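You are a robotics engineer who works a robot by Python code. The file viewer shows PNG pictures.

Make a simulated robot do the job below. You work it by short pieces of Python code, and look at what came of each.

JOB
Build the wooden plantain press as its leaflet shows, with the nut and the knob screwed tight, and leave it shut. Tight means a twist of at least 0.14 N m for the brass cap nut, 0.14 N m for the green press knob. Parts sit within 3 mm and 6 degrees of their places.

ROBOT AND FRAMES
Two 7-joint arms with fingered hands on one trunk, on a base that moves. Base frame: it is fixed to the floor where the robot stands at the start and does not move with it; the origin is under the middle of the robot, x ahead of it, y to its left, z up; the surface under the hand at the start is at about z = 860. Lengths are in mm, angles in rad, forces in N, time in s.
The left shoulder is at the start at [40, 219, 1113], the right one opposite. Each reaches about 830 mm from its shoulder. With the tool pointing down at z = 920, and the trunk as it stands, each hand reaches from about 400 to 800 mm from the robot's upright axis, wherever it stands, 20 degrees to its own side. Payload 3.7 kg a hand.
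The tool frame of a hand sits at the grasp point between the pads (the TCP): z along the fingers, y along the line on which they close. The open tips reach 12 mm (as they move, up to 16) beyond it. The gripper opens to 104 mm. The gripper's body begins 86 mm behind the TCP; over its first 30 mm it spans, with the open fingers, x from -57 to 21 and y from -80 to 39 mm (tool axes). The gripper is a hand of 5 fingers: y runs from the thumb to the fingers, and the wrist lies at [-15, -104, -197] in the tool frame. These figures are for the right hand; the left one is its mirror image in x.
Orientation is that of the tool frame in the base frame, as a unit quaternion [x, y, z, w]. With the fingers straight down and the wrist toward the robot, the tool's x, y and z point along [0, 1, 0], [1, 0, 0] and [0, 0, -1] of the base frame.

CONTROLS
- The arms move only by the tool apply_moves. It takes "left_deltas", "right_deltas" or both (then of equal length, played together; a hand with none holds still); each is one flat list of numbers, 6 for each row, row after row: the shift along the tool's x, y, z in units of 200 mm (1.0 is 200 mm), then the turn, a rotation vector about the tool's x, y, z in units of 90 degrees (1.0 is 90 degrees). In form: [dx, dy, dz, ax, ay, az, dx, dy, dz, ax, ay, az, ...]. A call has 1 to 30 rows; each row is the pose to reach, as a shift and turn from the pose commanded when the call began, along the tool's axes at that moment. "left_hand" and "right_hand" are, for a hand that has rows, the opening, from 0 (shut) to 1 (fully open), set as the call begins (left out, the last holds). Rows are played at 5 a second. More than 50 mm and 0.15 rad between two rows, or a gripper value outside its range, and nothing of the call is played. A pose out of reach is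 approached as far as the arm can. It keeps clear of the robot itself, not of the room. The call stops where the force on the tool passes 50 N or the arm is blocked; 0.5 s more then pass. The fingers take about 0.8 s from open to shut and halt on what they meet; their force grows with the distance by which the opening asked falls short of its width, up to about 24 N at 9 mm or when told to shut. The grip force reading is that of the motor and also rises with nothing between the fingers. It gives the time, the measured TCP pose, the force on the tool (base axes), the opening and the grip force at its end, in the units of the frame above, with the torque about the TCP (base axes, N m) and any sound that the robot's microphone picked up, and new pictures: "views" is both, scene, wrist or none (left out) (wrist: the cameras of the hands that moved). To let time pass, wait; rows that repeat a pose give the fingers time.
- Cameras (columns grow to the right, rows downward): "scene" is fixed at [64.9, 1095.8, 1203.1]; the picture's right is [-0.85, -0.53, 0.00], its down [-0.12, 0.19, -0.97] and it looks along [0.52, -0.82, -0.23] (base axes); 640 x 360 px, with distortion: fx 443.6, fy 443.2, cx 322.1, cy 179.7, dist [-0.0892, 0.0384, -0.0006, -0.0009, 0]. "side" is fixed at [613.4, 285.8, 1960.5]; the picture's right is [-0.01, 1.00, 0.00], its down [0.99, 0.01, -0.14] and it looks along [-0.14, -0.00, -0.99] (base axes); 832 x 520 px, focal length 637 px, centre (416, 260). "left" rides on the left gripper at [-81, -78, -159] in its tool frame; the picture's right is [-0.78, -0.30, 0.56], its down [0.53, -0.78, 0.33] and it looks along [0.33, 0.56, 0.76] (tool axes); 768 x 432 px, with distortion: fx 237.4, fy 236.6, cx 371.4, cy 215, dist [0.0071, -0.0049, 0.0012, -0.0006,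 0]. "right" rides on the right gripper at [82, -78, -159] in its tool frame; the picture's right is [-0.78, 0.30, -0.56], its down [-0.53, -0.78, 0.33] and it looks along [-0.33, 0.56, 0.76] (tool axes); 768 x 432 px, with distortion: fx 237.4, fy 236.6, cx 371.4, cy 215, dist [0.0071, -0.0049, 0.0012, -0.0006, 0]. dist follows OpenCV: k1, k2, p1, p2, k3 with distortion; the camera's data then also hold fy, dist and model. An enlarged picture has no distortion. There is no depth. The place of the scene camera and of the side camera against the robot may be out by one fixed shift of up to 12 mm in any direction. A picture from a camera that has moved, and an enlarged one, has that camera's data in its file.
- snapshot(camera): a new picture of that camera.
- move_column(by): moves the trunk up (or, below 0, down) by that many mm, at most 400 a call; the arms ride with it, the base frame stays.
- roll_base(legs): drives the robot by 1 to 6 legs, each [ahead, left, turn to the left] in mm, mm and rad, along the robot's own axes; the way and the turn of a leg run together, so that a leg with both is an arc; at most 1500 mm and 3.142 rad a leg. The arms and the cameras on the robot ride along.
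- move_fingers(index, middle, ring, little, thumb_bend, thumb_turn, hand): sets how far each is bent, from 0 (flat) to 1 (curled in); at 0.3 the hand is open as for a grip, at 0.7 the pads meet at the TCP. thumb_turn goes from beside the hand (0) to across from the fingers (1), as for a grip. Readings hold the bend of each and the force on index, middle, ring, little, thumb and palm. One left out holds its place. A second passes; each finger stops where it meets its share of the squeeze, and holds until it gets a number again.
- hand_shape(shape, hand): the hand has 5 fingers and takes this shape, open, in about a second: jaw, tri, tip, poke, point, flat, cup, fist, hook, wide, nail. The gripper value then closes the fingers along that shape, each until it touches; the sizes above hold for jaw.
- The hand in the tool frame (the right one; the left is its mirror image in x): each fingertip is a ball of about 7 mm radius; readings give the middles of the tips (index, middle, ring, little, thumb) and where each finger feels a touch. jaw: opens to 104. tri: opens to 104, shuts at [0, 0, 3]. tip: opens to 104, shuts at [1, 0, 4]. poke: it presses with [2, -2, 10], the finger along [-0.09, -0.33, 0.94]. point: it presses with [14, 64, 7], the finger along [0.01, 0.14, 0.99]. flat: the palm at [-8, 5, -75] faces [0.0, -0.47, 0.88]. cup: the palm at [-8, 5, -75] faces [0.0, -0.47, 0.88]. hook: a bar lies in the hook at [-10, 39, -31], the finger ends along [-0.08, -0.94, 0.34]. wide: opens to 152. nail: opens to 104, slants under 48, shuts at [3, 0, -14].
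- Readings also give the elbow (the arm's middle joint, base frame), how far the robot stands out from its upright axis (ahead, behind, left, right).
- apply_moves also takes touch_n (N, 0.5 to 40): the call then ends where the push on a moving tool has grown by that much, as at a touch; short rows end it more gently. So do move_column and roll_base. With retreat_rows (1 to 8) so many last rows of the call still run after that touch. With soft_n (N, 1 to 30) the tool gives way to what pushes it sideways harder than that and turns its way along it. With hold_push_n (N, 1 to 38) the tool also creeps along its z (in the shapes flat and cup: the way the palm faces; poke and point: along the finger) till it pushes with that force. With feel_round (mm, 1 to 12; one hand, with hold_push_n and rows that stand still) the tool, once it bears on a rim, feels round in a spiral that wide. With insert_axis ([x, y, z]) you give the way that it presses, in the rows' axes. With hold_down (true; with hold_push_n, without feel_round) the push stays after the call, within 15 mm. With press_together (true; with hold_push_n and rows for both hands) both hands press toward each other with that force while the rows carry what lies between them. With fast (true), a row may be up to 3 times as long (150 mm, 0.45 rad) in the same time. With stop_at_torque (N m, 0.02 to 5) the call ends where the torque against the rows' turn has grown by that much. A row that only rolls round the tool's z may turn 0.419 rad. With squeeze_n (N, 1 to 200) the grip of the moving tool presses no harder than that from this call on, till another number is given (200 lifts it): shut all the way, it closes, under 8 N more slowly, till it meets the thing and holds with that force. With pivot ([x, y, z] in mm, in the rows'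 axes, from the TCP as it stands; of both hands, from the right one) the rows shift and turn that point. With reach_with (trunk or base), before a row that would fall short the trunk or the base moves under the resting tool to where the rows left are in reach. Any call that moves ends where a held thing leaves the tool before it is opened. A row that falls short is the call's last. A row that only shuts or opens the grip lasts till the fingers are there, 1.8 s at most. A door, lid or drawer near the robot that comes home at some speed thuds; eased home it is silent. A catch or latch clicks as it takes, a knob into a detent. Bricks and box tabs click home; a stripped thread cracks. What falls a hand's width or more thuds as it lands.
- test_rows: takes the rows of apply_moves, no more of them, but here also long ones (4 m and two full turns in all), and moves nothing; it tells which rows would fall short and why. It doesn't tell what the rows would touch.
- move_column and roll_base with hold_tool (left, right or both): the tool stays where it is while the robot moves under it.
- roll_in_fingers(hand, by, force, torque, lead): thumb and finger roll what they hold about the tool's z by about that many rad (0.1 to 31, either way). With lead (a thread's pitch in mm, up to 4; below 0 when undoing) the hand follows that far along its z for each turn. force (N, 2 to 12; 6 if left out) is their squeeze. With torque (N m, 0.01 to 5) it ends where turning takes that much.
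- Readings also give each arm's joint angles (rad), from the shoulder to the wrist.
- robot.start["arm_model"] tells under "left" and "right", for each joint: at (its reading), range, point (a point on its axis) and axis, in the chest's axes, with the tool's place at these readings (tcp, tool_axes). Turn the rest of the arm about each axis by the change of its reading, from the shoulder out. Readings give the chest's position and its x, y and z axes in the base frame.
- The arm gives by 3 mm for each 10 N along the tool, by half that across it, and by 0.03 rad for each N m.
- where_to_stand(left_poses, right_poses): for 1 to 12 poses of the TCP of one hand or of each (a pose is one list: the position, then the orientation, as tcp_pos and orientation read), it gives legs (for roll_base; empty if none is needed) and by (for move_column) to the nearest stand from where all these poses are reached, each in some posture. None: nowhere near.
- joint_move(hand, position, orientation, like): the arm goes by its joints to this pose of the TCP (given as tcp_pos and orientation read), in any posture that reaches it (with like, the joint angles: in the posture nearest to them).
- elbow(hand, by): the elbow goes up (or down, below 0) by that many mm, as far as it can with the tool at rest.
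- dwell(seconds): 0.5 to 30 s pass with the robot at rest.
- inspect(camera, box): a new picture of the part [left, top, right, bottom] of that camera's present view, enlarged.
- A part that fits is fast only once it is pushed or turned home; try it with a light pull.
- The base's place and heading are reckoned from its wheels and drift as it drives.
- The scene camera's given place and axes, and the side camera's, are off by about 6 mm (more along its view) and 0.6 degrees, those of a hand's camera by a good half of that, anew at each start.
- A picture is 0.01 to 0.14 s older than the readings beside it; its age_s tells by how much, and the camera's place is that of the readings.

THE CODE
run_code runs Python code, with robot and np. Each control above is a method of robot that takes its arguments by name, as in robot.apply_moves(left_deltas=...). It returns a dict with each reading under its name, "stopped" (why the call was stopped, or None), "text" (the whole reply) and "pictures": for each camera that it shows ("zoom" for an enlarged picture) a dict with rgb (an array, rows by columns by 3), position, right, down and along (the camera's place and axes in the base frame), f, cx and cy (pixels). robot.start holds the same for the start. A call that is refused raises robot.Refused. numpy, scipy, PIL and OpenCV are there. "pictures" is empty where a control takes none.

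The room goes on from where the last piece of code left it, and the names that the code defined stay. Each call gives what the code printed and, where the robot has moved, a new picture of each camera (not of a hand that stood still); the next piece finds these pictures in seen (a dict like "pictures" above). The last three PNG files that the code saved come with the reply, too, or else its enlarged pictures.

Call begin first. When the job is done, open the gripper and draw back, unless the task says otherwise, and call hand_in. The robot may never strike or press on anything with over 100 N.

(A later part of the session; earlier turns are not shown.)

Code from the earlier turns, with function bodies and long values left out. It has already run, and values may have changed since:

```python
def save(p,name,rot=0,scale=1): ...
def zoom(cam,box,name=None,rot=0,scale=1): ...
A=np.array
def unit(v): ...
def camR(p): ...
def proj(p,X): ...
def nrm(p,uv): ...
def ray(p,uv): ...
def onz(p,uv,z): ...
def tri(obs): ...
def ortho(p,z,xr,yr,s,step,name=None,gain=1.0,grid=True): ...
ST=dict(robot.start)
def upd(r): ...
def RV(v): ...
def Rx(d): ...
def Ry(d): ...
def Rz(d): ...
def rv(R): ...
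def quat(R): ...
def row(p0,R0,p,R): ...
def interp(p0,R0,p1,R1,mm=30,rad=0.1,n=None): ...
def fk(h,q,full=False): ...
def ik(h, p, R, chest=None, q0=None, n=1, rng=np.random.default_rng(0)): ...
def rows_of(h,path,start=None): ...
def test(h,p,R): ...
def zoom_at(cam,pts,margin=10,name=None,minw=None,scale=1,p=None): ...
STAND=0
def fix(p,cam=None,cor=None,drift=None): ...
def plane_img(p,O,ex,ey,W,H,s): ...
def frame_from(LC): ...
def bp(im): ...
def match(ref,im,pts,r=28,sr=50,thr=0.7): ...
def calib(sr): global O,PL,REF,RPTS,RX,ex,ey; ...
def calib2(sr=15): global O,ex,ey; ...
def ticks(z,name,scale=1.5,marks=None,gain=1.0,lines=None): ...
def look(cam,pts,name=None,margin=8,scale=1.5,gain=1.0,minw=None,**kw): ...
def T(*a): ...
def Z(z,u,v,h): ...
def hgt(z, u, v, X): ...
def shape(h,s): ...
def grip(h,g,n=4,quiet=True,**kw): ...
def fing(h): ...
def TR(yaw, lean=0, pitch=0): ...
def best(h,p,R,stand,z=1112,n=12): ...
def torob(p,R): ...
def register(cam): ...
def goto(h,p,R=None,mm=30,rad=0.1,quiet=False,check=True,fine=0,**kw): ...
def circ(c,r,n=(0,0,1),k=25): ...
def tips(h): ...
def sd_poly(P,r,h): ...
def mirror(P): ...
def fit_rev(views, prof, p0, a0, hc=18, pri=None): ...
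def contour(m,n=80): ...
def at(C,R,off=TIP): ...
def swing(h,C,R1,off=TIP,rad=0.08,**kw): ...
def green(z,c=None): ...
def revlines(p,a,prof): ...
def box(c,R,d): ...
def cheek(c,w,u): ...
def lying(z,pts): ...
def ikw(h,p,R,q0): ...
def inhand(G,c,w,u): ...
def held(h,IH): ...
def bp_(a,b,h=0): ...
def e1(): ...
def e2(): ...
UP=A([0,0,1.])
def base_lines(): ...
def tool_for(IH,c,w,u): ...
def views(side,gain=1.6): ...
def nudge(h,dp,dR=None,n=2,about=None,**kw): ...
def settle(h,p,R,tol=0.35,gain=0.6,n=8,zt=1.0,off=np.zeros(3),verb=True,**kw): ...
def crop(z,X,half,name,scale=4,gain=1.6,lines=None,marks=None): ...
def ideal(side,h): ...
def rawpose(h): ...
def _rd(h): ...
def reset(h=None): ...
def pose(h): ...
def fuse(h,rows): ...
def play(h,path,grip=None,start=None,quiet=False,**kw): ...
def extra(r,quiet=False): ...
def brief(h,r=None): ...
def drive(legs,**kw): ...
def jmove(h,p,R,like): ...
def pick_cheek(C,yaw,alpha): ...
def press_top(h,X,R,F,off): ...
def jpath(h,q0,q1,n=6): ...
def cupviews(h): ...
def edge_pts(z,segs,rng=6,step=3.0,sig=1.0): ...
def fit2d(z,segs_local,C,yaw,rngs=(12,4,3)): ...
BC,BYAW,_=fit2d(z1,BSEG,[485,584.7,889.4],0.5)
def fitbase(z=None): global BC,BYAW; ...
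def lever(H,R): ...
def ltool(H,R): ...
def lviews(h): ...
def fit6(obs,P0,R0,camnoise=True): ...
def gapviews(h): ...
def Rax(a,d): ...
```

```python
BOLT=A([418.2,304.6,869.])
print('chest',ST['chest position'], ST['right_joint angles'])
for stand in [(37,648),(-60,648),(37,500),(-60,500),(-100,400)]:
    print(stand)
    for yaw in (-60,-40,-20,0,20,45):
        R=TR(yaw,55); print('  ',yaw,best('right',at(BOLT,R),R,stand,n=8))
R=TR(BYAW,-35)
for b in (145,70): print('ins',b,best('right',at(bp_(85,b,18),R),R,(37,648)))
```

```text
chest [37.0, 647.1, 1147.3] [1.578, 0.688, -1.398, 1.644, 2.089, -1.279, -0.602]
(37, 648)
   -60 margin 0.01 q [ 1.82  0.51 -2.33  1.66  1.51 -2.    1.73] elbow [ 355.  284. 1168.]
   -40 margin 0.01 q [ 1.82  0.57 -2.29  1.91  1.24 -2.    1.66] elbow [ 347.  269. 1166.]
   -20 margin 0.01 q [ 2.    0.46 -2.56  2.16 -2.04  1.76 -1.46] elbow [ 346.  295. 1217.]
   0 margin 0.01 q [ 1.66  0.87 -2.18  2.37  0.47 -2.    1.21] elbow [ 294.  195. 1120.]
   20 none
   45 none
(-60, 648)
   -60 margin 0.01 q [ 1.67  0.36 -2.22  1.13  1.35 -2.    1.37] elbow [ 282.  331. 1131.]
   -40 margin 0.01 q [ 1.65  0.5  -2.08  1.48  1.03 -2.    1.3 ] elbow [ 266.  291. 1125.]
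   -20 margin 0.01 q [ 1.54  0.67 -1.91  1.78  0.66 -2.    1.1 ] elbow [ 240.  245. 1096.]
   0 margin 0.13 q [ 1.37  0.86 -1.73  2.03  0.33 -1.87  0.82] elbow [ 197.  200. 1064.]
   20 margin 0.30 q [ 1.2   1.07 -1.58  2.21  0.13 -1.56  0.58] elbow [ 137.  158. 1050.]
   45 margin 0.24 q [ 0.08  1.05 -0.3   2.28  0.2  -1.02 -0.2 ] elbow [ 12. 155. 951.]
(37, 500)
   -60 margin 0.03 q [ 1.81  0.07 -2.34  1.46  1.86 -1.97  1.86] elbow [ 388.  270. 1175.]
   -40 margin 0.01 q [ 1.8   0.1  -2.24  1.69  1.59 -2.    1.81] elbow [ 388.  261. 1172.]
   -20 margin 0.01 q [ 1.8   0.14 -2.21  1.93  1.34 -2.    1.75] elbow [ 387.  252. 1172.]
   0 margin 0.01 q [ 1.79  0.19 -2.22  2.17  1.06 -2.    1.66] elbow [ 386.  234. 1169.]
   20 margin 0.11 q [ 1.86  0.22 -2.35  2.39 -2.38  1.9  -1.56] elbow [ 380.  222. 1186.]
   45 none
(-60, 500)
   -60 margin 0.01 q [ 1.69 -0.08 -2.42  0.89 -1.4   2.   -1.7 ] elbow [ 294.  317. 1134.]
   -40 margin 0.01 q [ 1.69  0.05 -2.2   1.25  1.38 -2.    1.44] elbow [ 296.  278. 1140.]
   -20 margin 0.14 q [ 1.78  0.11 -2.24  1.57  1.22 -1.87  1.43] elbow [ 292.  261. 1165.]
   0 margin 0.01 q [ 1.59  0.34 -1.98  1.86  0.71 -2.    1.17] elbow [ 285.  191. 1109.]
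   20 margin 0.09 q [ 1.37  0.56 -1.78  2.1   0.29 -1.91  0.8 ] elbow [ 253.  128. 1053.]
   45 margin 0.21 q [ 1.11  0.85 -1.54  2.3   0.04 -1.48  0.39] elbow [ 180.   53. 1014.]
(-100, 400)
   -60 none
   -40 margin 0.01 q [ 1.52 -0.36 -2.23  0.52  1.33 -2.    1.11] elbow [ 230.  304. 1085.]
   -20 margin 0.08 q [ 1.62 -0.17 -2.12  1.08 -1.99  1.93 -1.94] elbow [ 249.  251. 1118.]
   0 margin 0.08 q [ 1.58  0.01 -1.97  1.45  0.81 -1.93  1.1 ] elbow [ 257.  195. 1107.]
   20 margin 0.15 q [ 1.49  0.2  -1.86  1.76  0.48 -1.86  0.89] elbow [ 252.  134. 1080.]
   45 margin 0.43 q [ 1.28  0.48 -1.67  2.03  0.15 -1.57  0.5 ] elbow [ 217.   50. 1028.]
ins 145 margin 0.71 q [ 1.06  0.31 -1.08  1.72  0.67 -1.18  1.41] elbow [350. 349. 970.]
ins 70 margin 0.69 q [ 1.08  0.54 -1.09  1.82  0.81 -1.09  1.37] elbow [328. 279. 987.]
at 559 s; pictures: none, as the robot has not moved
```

```python
print({k:v for k,v in ST.items() if 'stand' in k or 'base' in k or 'head' in k})
NUT=A([552.2,408.1,871.]); KN=A([574,20,886.5])
for st in [(37,648,-25),(0,648,-25),(20,648,-35)]:
    print(st)
    for yaw in (0,10,20,30):
        R=TR(yaw,60); print('  pick',yaw,best('right',at(BOLT,R),R,st,n=6))
    R=TR(BYAW,-30)
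    for b in (145,70): print('  ins',b,best('right',at(bp_(85,b,18),R),R,st,n=6))
    R=TR(BYAW,45); print('  Lhead',best('left',at(bp_(85,47,18),R),R,st,n=6))
    R=TR(BYAW,-72); print('  nut',best('right',at(bp_(85,-50,18),R),R,st,n=6))
    for yaw in (-20,10): R=TR(yaw,18); print('  nutpick',yaw,best('right',at(NUT,R),R,st,n=6))
```

```text
{'robot x, y, heading': [37.2, 648.2, -0.006], 'stands out': [545.0, 353.0, 577.0, 475.0]}
(37, 648, -25)
  pick 0 margin 0.09 q [ 1.41  0.4  -1.86  2.01  0.27 -1.92  0.79] elbow [ 202.  210. 1059.]
  pick 10 margin 0.24 q [ 1.51  0.47 -1.99  2.12  0.24 -1.76  0.81] elbow [ 189.  194. 1086.]
  pick 20 margin 0.31 q [ 1.21  0.65 -1.68  2.2  -0.01 -1.61  0.45] elbow [ 128.  167. 1016.]
  pick 30 margin 0.25 q [ 1.06  0.78 -1.53  2.26 -0.06 -1.38  0.27] elbow [ 81. 153. 996.]
  ins 145 margin 0.18 q [ 1.62 -0.23 -1.78  1.23 -1.92  0.68 -1.71] elbow [ 293.  384. 1125.]
  ins 70 margin 0.39 q [ 1.39 -0.01 -1.46  1.35 -2.07  0.88 -1.96] elbow [ 272.  321. 1056.]
  Lhead margin 0.31 q [ 0.8   1.27 -0.98  2.21  0.64 -0.8   1.88] elbow [ 369. 1061. 1045.]
  nut margin 0.42 q [ 1.43  0.32 -1.88  1.23  0.23  0.42  2.58] elbow [ 219.  228. 1063.]
  nutpick -20 margin 0.50 q [ 1.53  0.1  -1.67  1.38  0.84 -1.5   1.15] elbow [ 261.  285. 1097.]
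  nutpick 10 margin 0.69 q [ 1.42  0.29 -1.51  1.55  0.79 -1.24  0.64] elbow [ 227.  237. 1066.]
(0, 648, -25)
  pick 0 margin 0.18 q [ 1.44  0.34 -1.86  1.87  0.3  -1.83  0.77] elbow [ 179.  224. 1066.]
  pick 10 margin 0.29 q [ 1.35  0.46 -1.78  1.98  0.15 -1.71  0.61] elbow [ 149.  199. 1045.]
  pick 20 margin 0.44 q [ 1.24  0.59 -1.67  2.07  0.03 -1.54  0.44] elbow [ 111.  177. 1021.]
  pick 30 margin 0.38 q [ 1.39  0.68 -1.84  2.13  0.03 -1.33  0.5 ] elbow [  94.  157. 1059.]
  ins 145 margin 0.10 q [ 1.42 -0.3  -1.49  0.99  1.14 -0.82  1.11] elbow [ 256.  410. 1070.]
  ins 70 margin 0.30 q [ 1.4  -0.11 -1.44  1.13  1.17 -0.84  1.01] elbow [ 245.  348. 1061.]
  Lhead margin 0.45 q [ 1.51  1.27 -1.76  2.07  0.64 -0.61  2.03] elbow [ 356. 1049. 1103.]
  nut margin 0.43 q [ 1.16  0.21 -1.33  0.98  2.43 -0.61 -0.  ] elbow [186. 267. 992.]
  nutpick -20 margin 0.40 q [ 1.57  0.   -1.74  1.15  0.92 -1.38  1.08] elbow [ 238.  315. 1109.]
  nutpick 10 margin 0.60 q [ 1.46  0.2  -1.56  1.35  0.86 -1.14  0.58] elbow [ 208.  259. 1079.]
(20, 648, -35)
  pick 0 margin 0.24 q [ 1.44  0.18 -1.87  1.8   0.29 -1.76  0.73] elbow [ 160.  235. 1065.]
  pick 10 margin 0.36 q [ 1.35  0.3  -1.79  1.92  0.14 -1.65  0.57] elbow [ 128.  210. 1042.]
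  pick 20 margin 0.51 q [ 1.24  0.43 -1.67  2.01  0.03 -1.48  0.38] elbow [  90.  191. 1013.]
  pick 30 margin 0.45 q [ 1.52  0.48 -1.98  2.06  0.07 -1.25  0.59] elbow [  88.  172. 1089.]
  ins 145 none
  ins 70 margin 0.11 q [ 1.45 -0.29 -1.54  1.03  1.32 -0.77  0.93] elbow [ 231.  365. 1077.]
  Lhead margin 0.25 q [ 1.21  1.58 -1.5   2.26  0.53 -0.64  2.12] elbow [ 372. 1054. 1109.]
  nut margin 0.38 q [ 1.16 -0.02 -1.32  0.82  2.4  -0.71 -0.05] elbow [180. 297. 992.]
  nutpick -20 margin 0.21 q [ 1.55 -0.2  -1.72  1.04  0.91 -1.34  1.01] elbow [ 223.  334. 1104.]
  nutpick 10 margin 0.41 q [ 1.48  0.   -1.6   1.25  0.91 -1.08  0.53] elbow [ 195.  278. 1084.]
at 559 s; pictures: none, as the robot has not moved
```

```python
goto('right',[500,600,1090],TR(45,10),quiet=True); shape('right','tip'); grip('right',0.5)
print(A(ST['right_fingertips']), ST['right_opening'])
drive([[0,0,-np.radians(25)]]); print(ST['robot x, y, heading'], STAND)
register('left'); brief('right'); brief('left')
```

```text
[[  0.1  32.5   4.1]
 [ -7.6  -4.2 -47.3]
 [-25.9  -7.1 -55.2]
 [-36.4  -7.9 -61.9]
 [  0.3 -34.8   2.5]] 51.5
robot [33.6, 644.1, -0.439] None chest [36.5, 644.9, 1146.4]
[33.6, 644.1, -0.439] 3
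register left 63 drift [-1.22  8.02 -4.82] view err [ 0.81  0.62  0.88 -1.82  1.53  0.6 ] rms 0.18
right t 565.7 p [ 433.11  408.23 1089.1 ] z [ 0.07 -0.16 -0.98] y [0.94 0.34 0.01] F [-1.0, 0.0, 0.1] M [0.0, -0.05, 0.0] open 51.5 gf 0.0 ff [0.1, 0.0, 0.0, 0.0, 0.0, 0.0] 
left t 565.7 p [ 596.24  663.45 1080.7 ] z [ 0.1  -0.14 -0.99] y [ 0.56 -0.81  0.17] F [0.6, -0.1, -0.8] M [0.01, -0.01, -0.04] open 0.0 gf 0.1 ff [0.0, 0.1, 0.0, 0.0, 0.0, 0.0]
at 566 s; pictures: scene, right, left, side, 723_zoom.png
```

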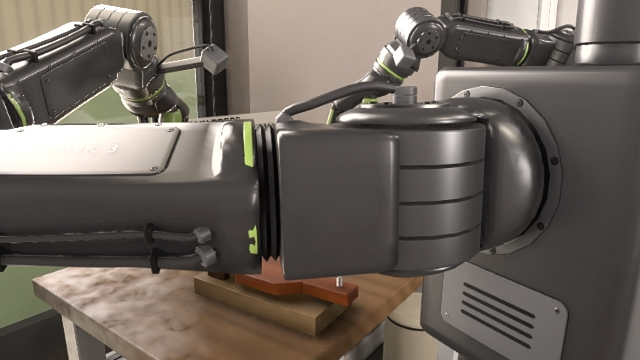

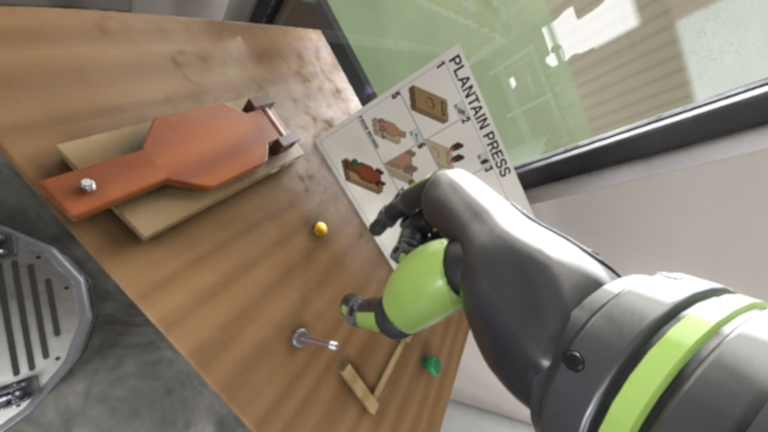

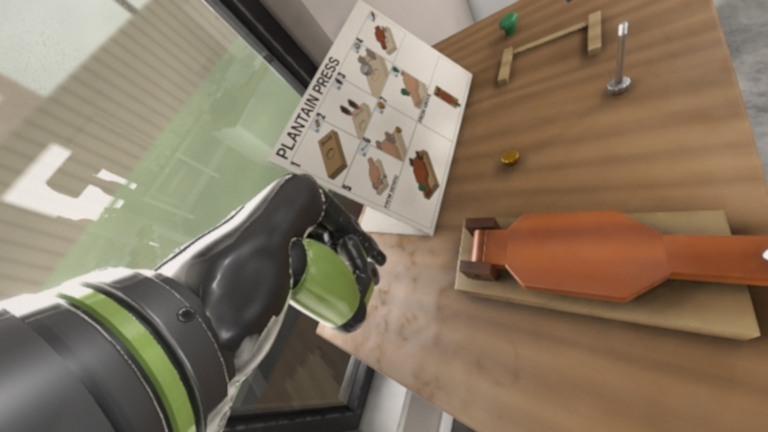

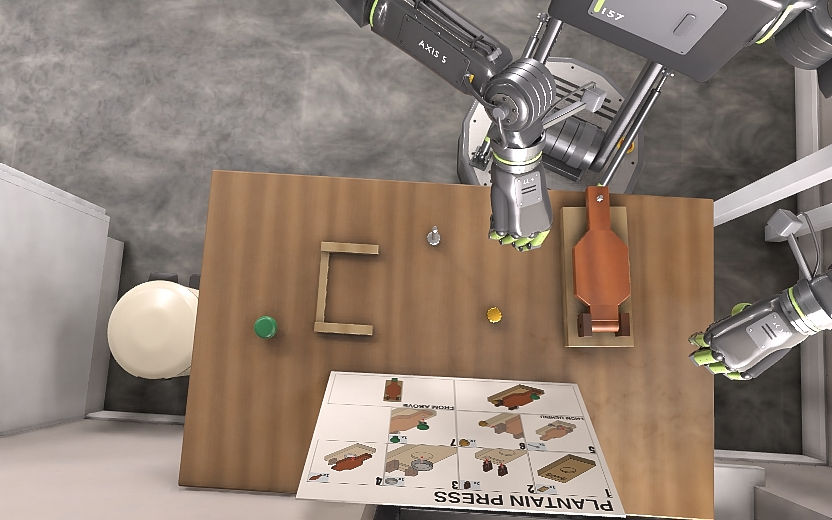

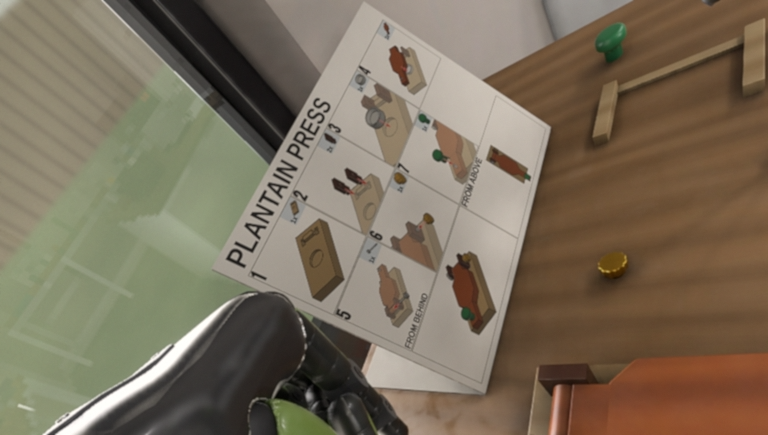

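```python
RB=TR(20,60); PB=at(BOLT,RB)
pre=PB-60*RB[:,2]+[0,0,8]
print(pre, test('right',pre+[0,20,100],RB))
goto('right',pre+[0,20,100],RB)
goto('right',pre,RB)
def boltl(H,d,n=None):
    # H: centre of head's outer face, d: direction head->tip
    H=A(H,float); d=unit(A(d,float))
    return [circ(H,12.5,d),circ(H+13*d,12.5,d),circ(H+13*d,4,d),circ(H+102*d,4,d),A([H,H+102*d])]
B0=A([418.2,304.6,859.8]); L=boltl(B0,UP)+[circ(t,7,UP) for t in tips('right')[[0,4]]]
zs=look('side',[B0,B0+[0,60,40]],'a.png',lines=L)
zr=look('right',[B0,B0+[0,0,102],tips('right')[0],tips('right')[4]],'b.png',lines=L)
zl=look('left',[B0,B0+[0,0,102],tips('right')[0],tips('right')[4]],'c.png',lines=L)
```

```text
[399.45 356.11 908.65] every row is in reach
right fingertips at the last pose, as now bent (base frame): [[431.0, 379.0, 1007.0], [383.0, 404.0, 1039.0], [381.0, 401.0, 1058.0], [380.0, 401.0, 1071.0], [368.0, 356.0, 1007.0]]
right t 568.7 p [ 399.8   376.55 1009.18] z [ 0.3  -0.81 -0.5 ] y [ 0.94  0.34 -0.  ] F [-0.3, 0.9, -0.3] M [0.01, -0.01, 0.02] open 51.5 gf 0.0 ff [0.1, 0.0, 0.0, 0.1, 0.0, 0.1] 
   err [0.35 0.44 0.53] 0.17 q [1.967, 0.337, -2.033, 2.358, 0.616, -1.712, 0.946] elbow [202.8, 230.2, 1257.3]
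right t 570.0 p [399.22 356.44 908.57] z [ 0.3  -0.81 -0.5 ] y [ 0.94  0.34 -0.  ] F [-0.1, 0.3, -0.1] M [0.03, 0.02, -0.03] open 51.5 gf 0.1 ff [0.1, 0.0, 0.1, 0.0, 0.0, 0.0] 
   err [-0.23  0.33 -0.08] 0.09 q [1.758, 0.305, -2.271, 2.271, 0.316, -1.703, 1.08] elbow [220.5, 230.1, 1193.9]
at 570 s; pictures: scene, right, side, a.png, b.png, c.png
```

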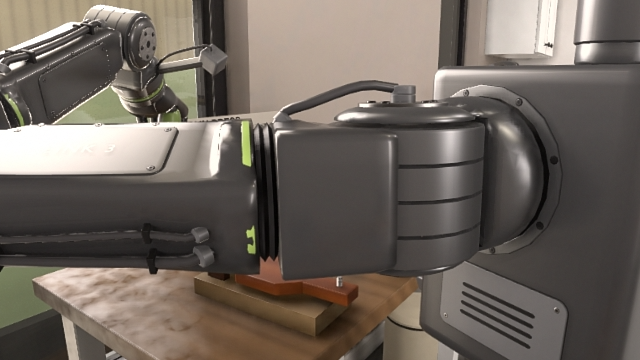

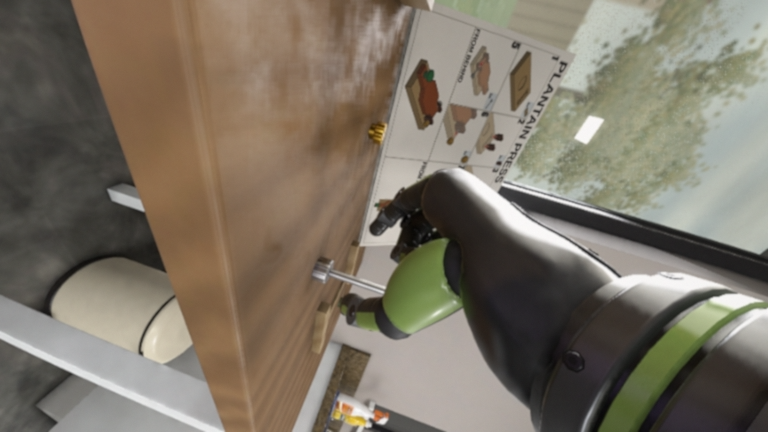

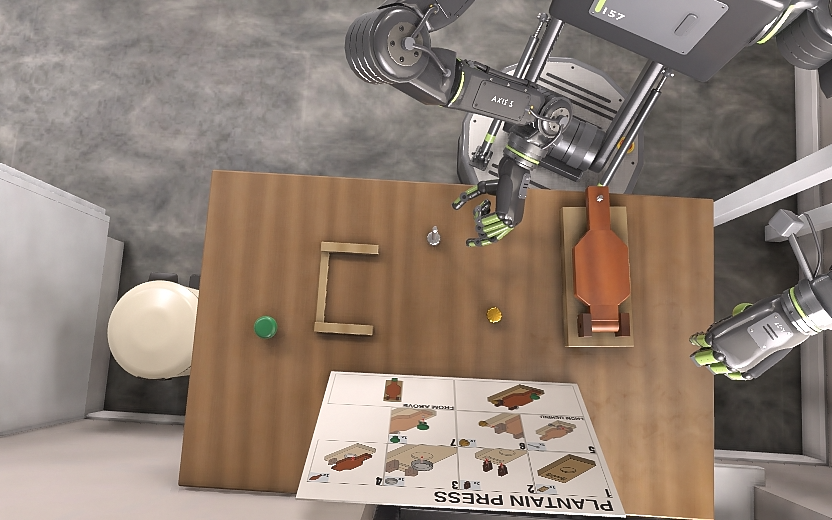

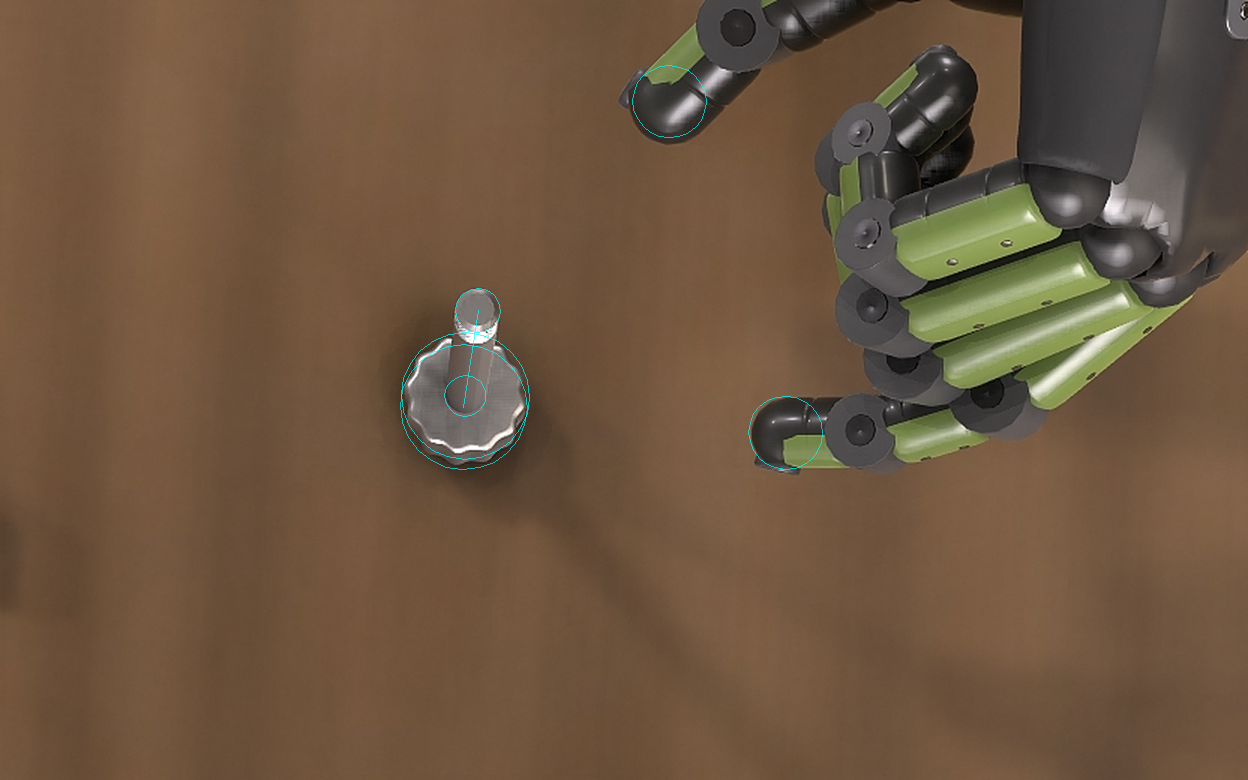

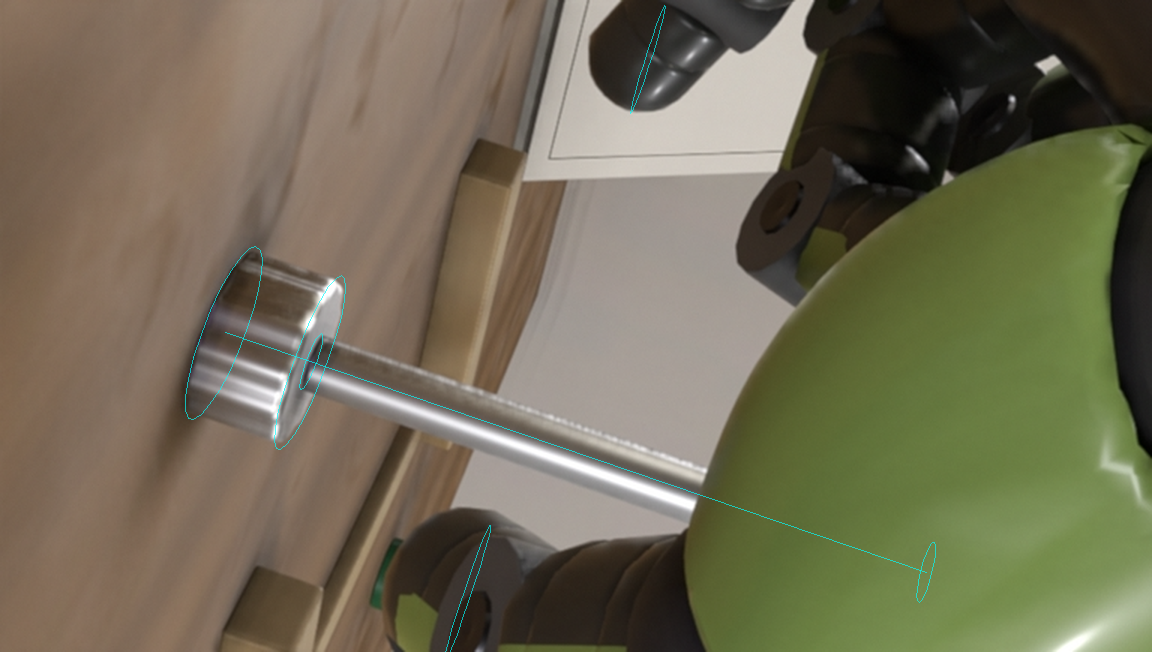

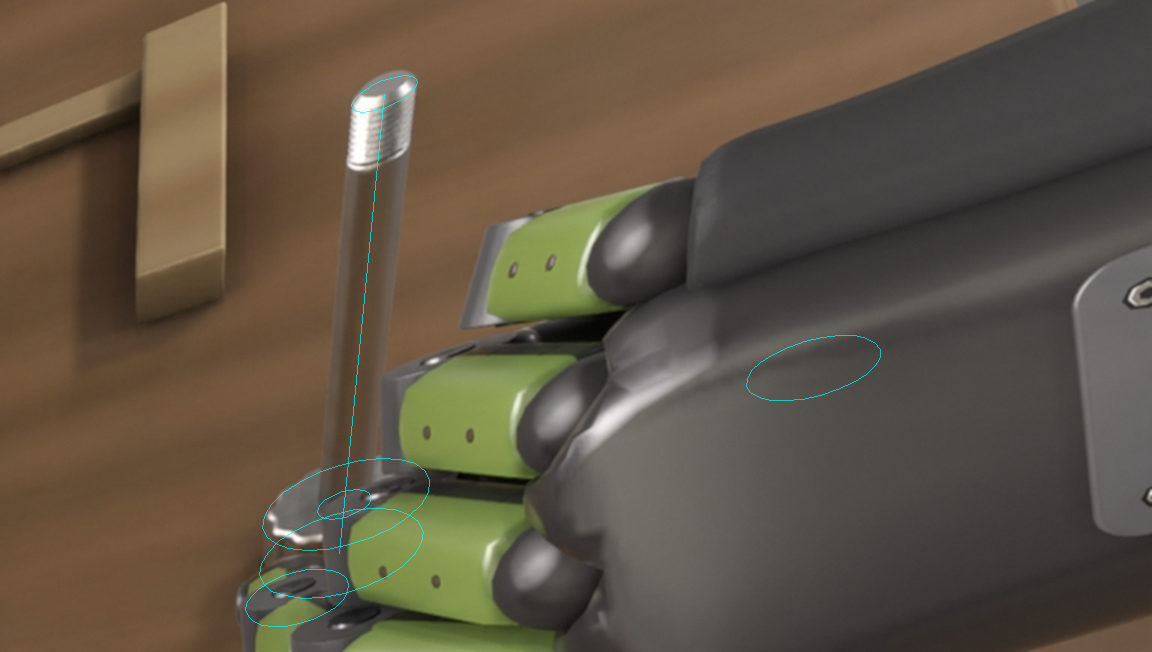

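```python
B0=A([417.9,304.5,859.8])
C=B0+[0,0,13]
goto('right',at(C,RB)+25*Rz(20)@A([0,1.,0]),RB,quiet=True,touch_n=3)
goto('right',at(C,RB),RB,mm=5,touch_n=2)
r=nudge('right',[0,0,-8],n=16,touch_n=1.5); print(tips('right')[[0,4]])
L=boltl(B0,UP)+[circ(t,7,UP) for t in tips('right')[[0,4]]]
zs=look('side',[B0,B0+[0,30,40]],'a.png',lines=L)
zr=look('right',[B0,B0+[0,0,40],tips('right')[0],tips('right')[4]],'b.png',lines=L)
```

```text
right t 574.0 p [416.82 307.27 874.16] z [ 0.3  -0.81 -0.5 ] y [ 0.94  0.34 -0.  ] F [-0.1, 0.0, 0.7] M [0.0, 0.02, -0.02] open 51.5 gf 0.1 ff [0.1, 0.0, 0.0, 0.0, 0.0, 0.0] 
   err [-0.1   0.08 -0.29] 0.01 q [1.595, 0.518, -2.21, 2.164, 0.101, -1.555, 0.904] elbow [175.3, 184.9, 1142.4]
right t 577.3 p [416.92 306.41 870.1 ] z [ 0.3  -0.81 -0.5 ] y [0.94 0.34 0.  ] F [-0.3, 0.4, 0.4] M [0.03, 0.01, 0.0] open 51.2 gf 0.2 ff [0.0, 0.1, 0.1, 0.1, 0.4, 0.0] STOP stopped in row 14 (right hand): the force on the tool changed by as much as was asked; the
   >> right_touch: [-, -, -, -, [3.9, -35.7, 9.2]]
[[447.84 314.44 868.17]
 [384.9  292.63 868.54]]
at 577 s; pictures: scene, right, side, a.png, b.png
```

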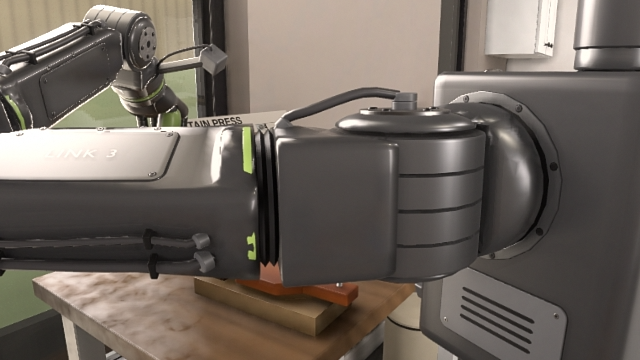

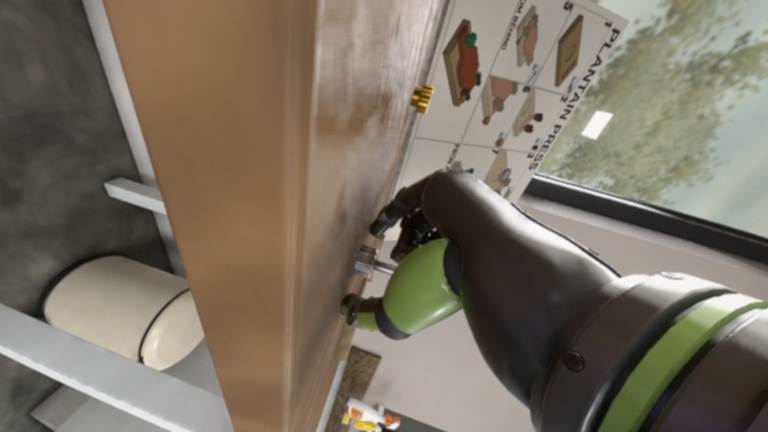

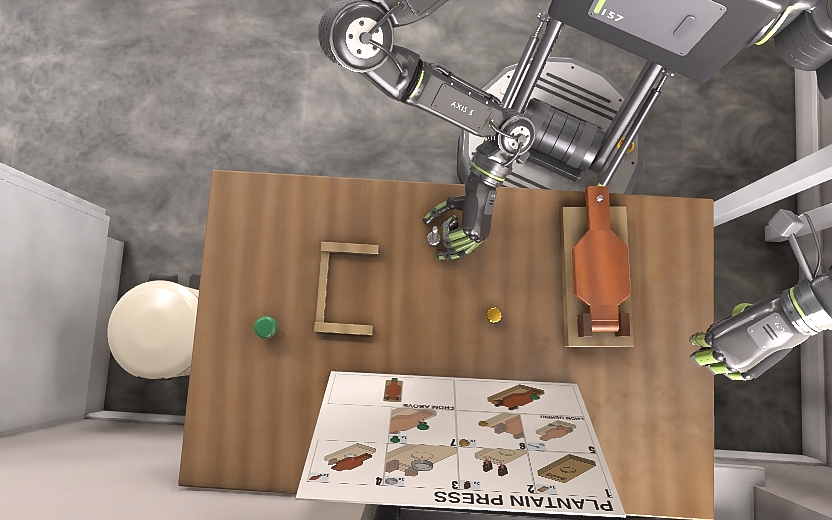

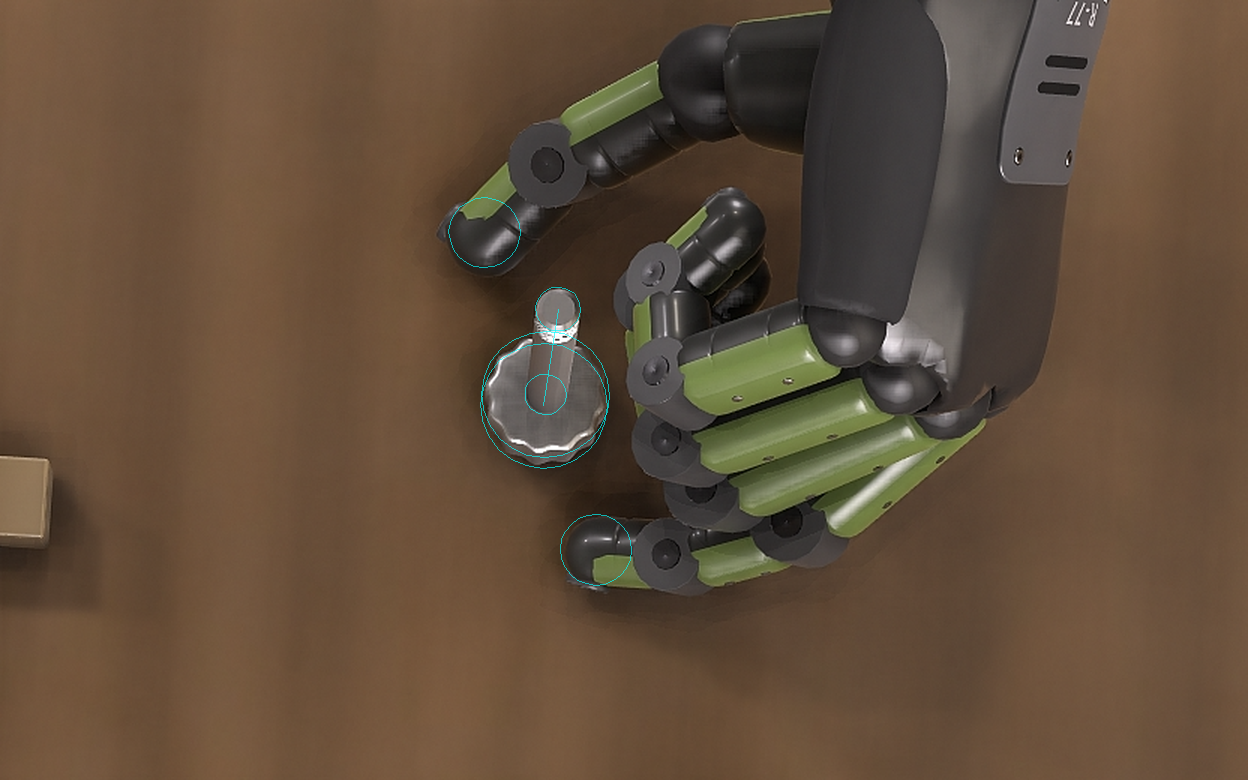

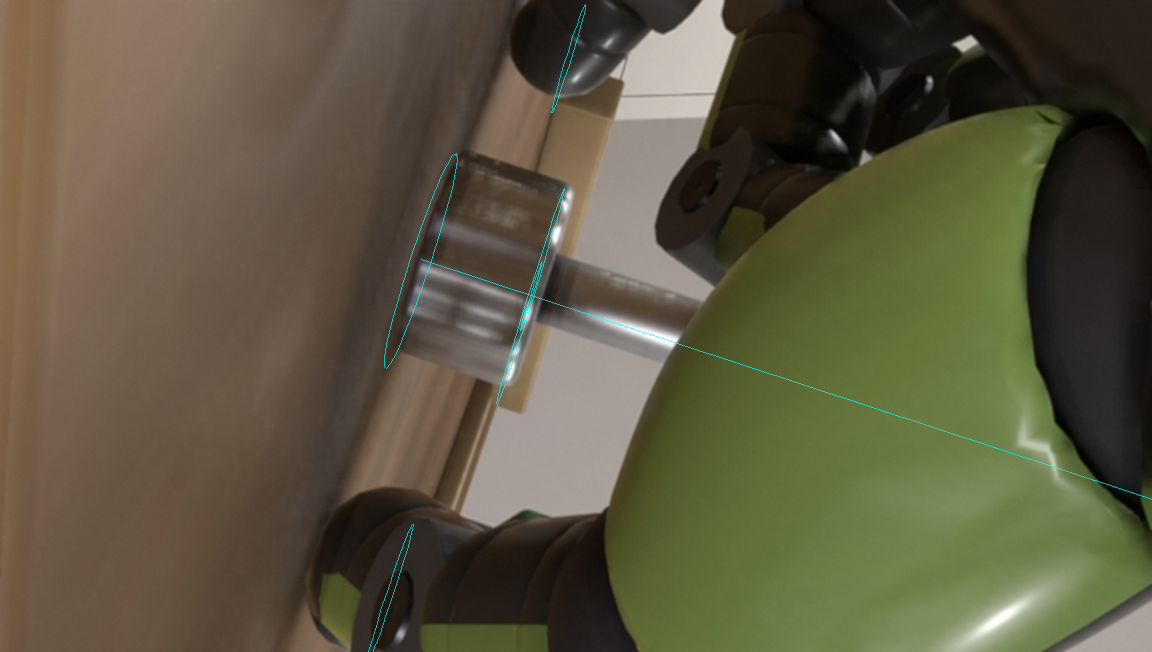

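```python
nudge('right',[0,0,0.7]); grip('right',0.29,n=4); brief('right'); print(ST['right_fingertips'],tips('right')[[0,4]])
L=boltl(B0,UP)+[circ(t,7,UP) for t in tips('right')[[0,4]]]+[tips('right')[[0,4]]]
zs=look('side',[B0,B0+[0,30,40]],'a.png',lines=L)
zr=look('right',[B0,B0+[0,0,40],tips('right')[0],tips('right')[4]],'b.png',lines=L)
```

```text
right t 580.0 p [417.62 307.05 870.  ] z [ 0.3  -0.81 -0.5 ] y [0.94 0.34 0.  ] F [-0.2, -0.1, 0.2] M [0.04, 0.03, -0.01] open 27.9 gf 0.1 ff [0.0, 0.0, 0.0, 0.0, 0.0, 0.0] 
[[0.2, 21.7, 3.8], [-9.6, -3.7, -46.4], [-25.9, -7.1, -55.2], [-36.9, -8.2, -62.2], [-0.2, -23.4, 2.8]] [[439.11 311.47 867.95]
 [396.49 296.69 868.73]]
at 580 s; pictures: scene, right, side, a.png, b.png
```

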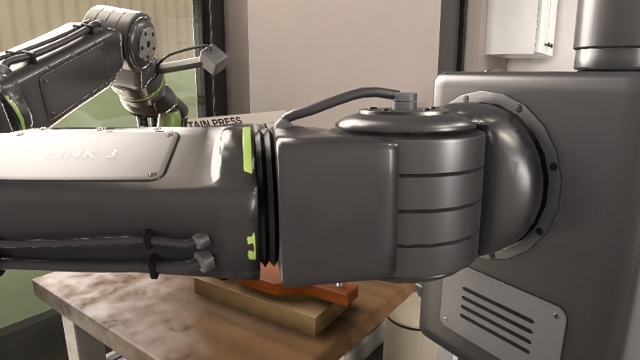

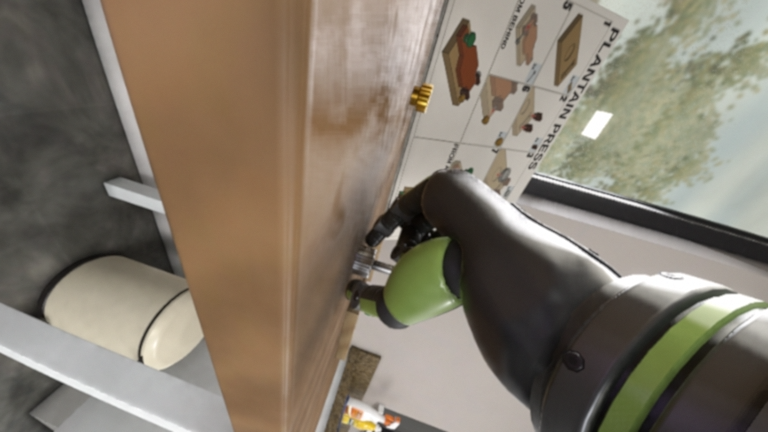

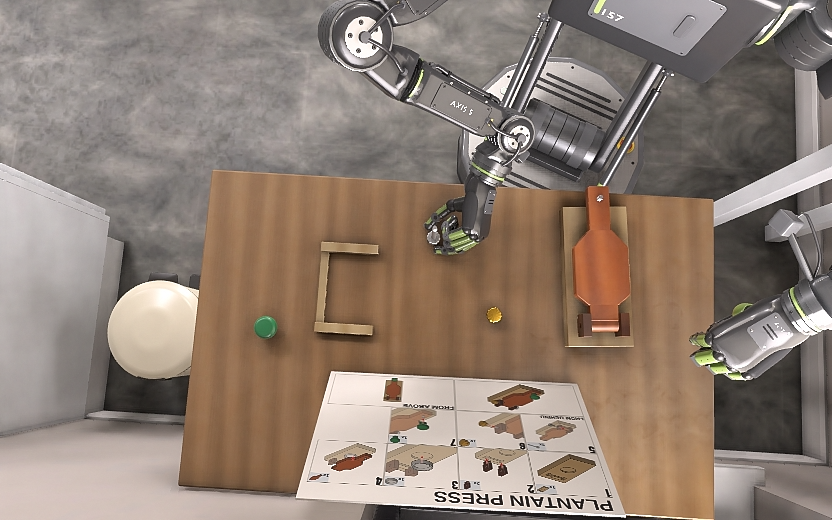

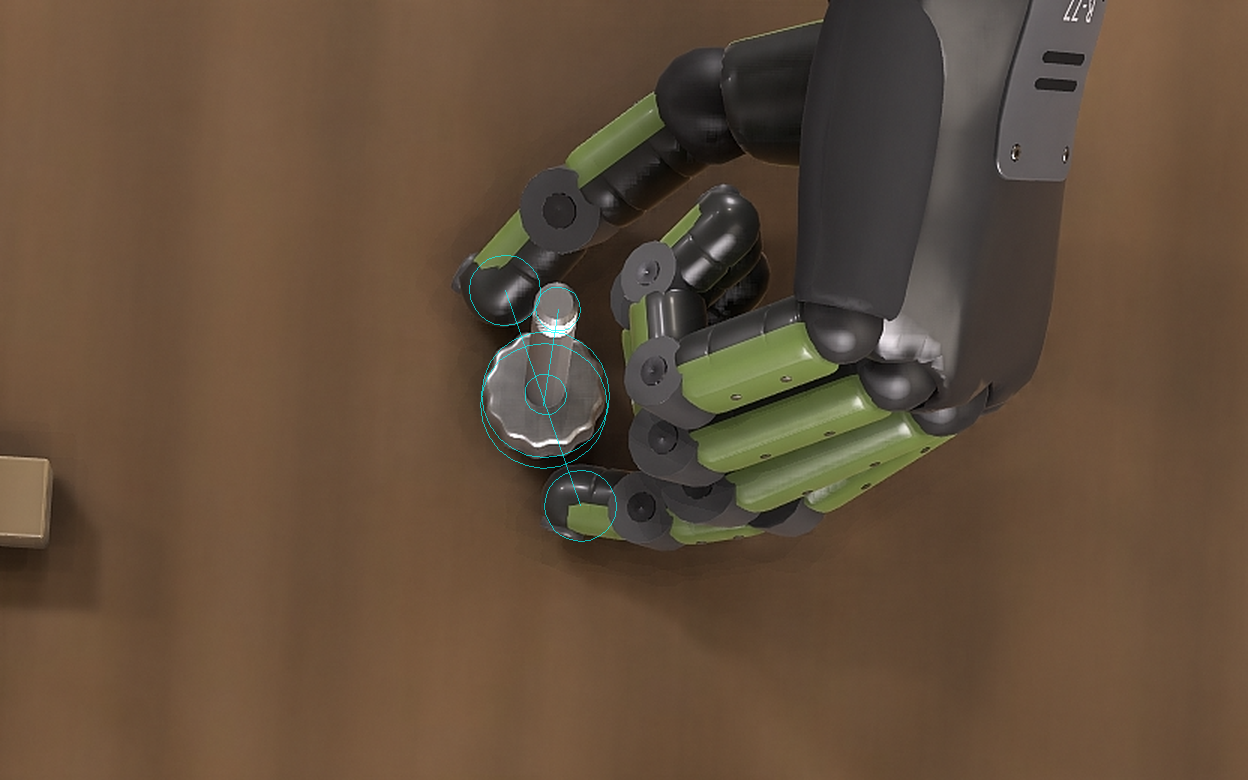

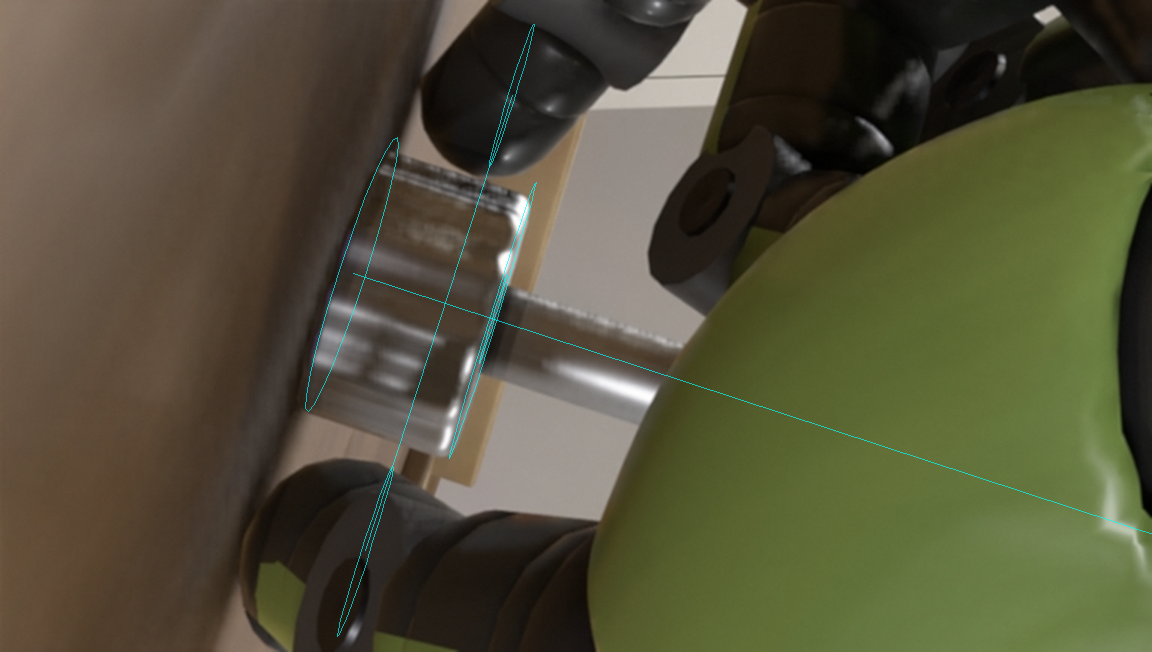

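```python
grip('right',0.0,n=6,squeeze_n=8); brief('right'); print(ST['right_fingertips'])
grip('right',0.0,n=5,squeeze_n=18); brief('right'); print(ST['right_fingertips'], ST.get('right_touch'))
nudge('right',[0,0,16],n=4); upd(robot.dwell(seconds=1)); brief('right')
L=boltl(B0+[0,0,16],UP)+[circ(t,7,UP) for t in tips('right')[[0,4]]]+[tips('right')[[0,4]]]
zs=look('side',[B0,B0+[0,30,40]],'a.png',lines=L)
zr=look('right',[B0,B0+[0,0,50],tips('right')[0],tips('right')[4]],'b.png',lines=L)
zl=look('left',[B0,B0+[0,0,122],tips('right')[0],tips('right')[4]],'c.png',lines=L)
```

```text
right t 582.1 p [417.62 307.05 870.  ] z [ 0.3  -0.81 -0.5 ] y [0.94 0.34 0.  ] F [-0.3, 0.3, 0.1] M [0.02, 0.01, 0.01] open 18.1 gf 8.3 ff [8.3, 0.0, 0.0, 0.1, 8.4, 0.0] 
[[0.1, 15.8, 3.9], [-8.2, -3.2, -57.7], [-24.8, -5.5, -64.7], [-36.9, -6.1, -69.8], [-0.5, -15.8, 2.8]]
right t 583.2 p [417.62 307.05 870.  ] z [ 0.3  -0.81 -0.5 ] y [0.94 0.34 0.  ] F [0.4, 0.1, 0.2] M [0.01, -0.02, 0.02] open 16.3 gf 17.5 ff [16.9, 0.0, 0.0, 0.0, 16.8, 0.1] 
[[0.1, 15.8, 3.9], [-8.2, -3.2, -57.7], [-24.7, -4.8, -66.5], [-36.7, -4.5, -69.6], [0.0, -14.8, 3.3]] [[0.2, 12.6, 4.2], None, None, None, [-0.1, -9.8, 2.8]]
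right t 585.5 p [417.29 306.87 885.87] z [ 0.3  -0.81 -0.5 ] y [0.94 0.34 0.  ] F [-0.3, -0.7, -0.8] M [0.0, -0.01, 0.02] open 16.3 gf 18.3 ff [16.9, 0.0, 0.0, 0.0, 16.9, 0.1]
at 585 s; pictures: scene, right, side, a.png, b.png, c.png
```

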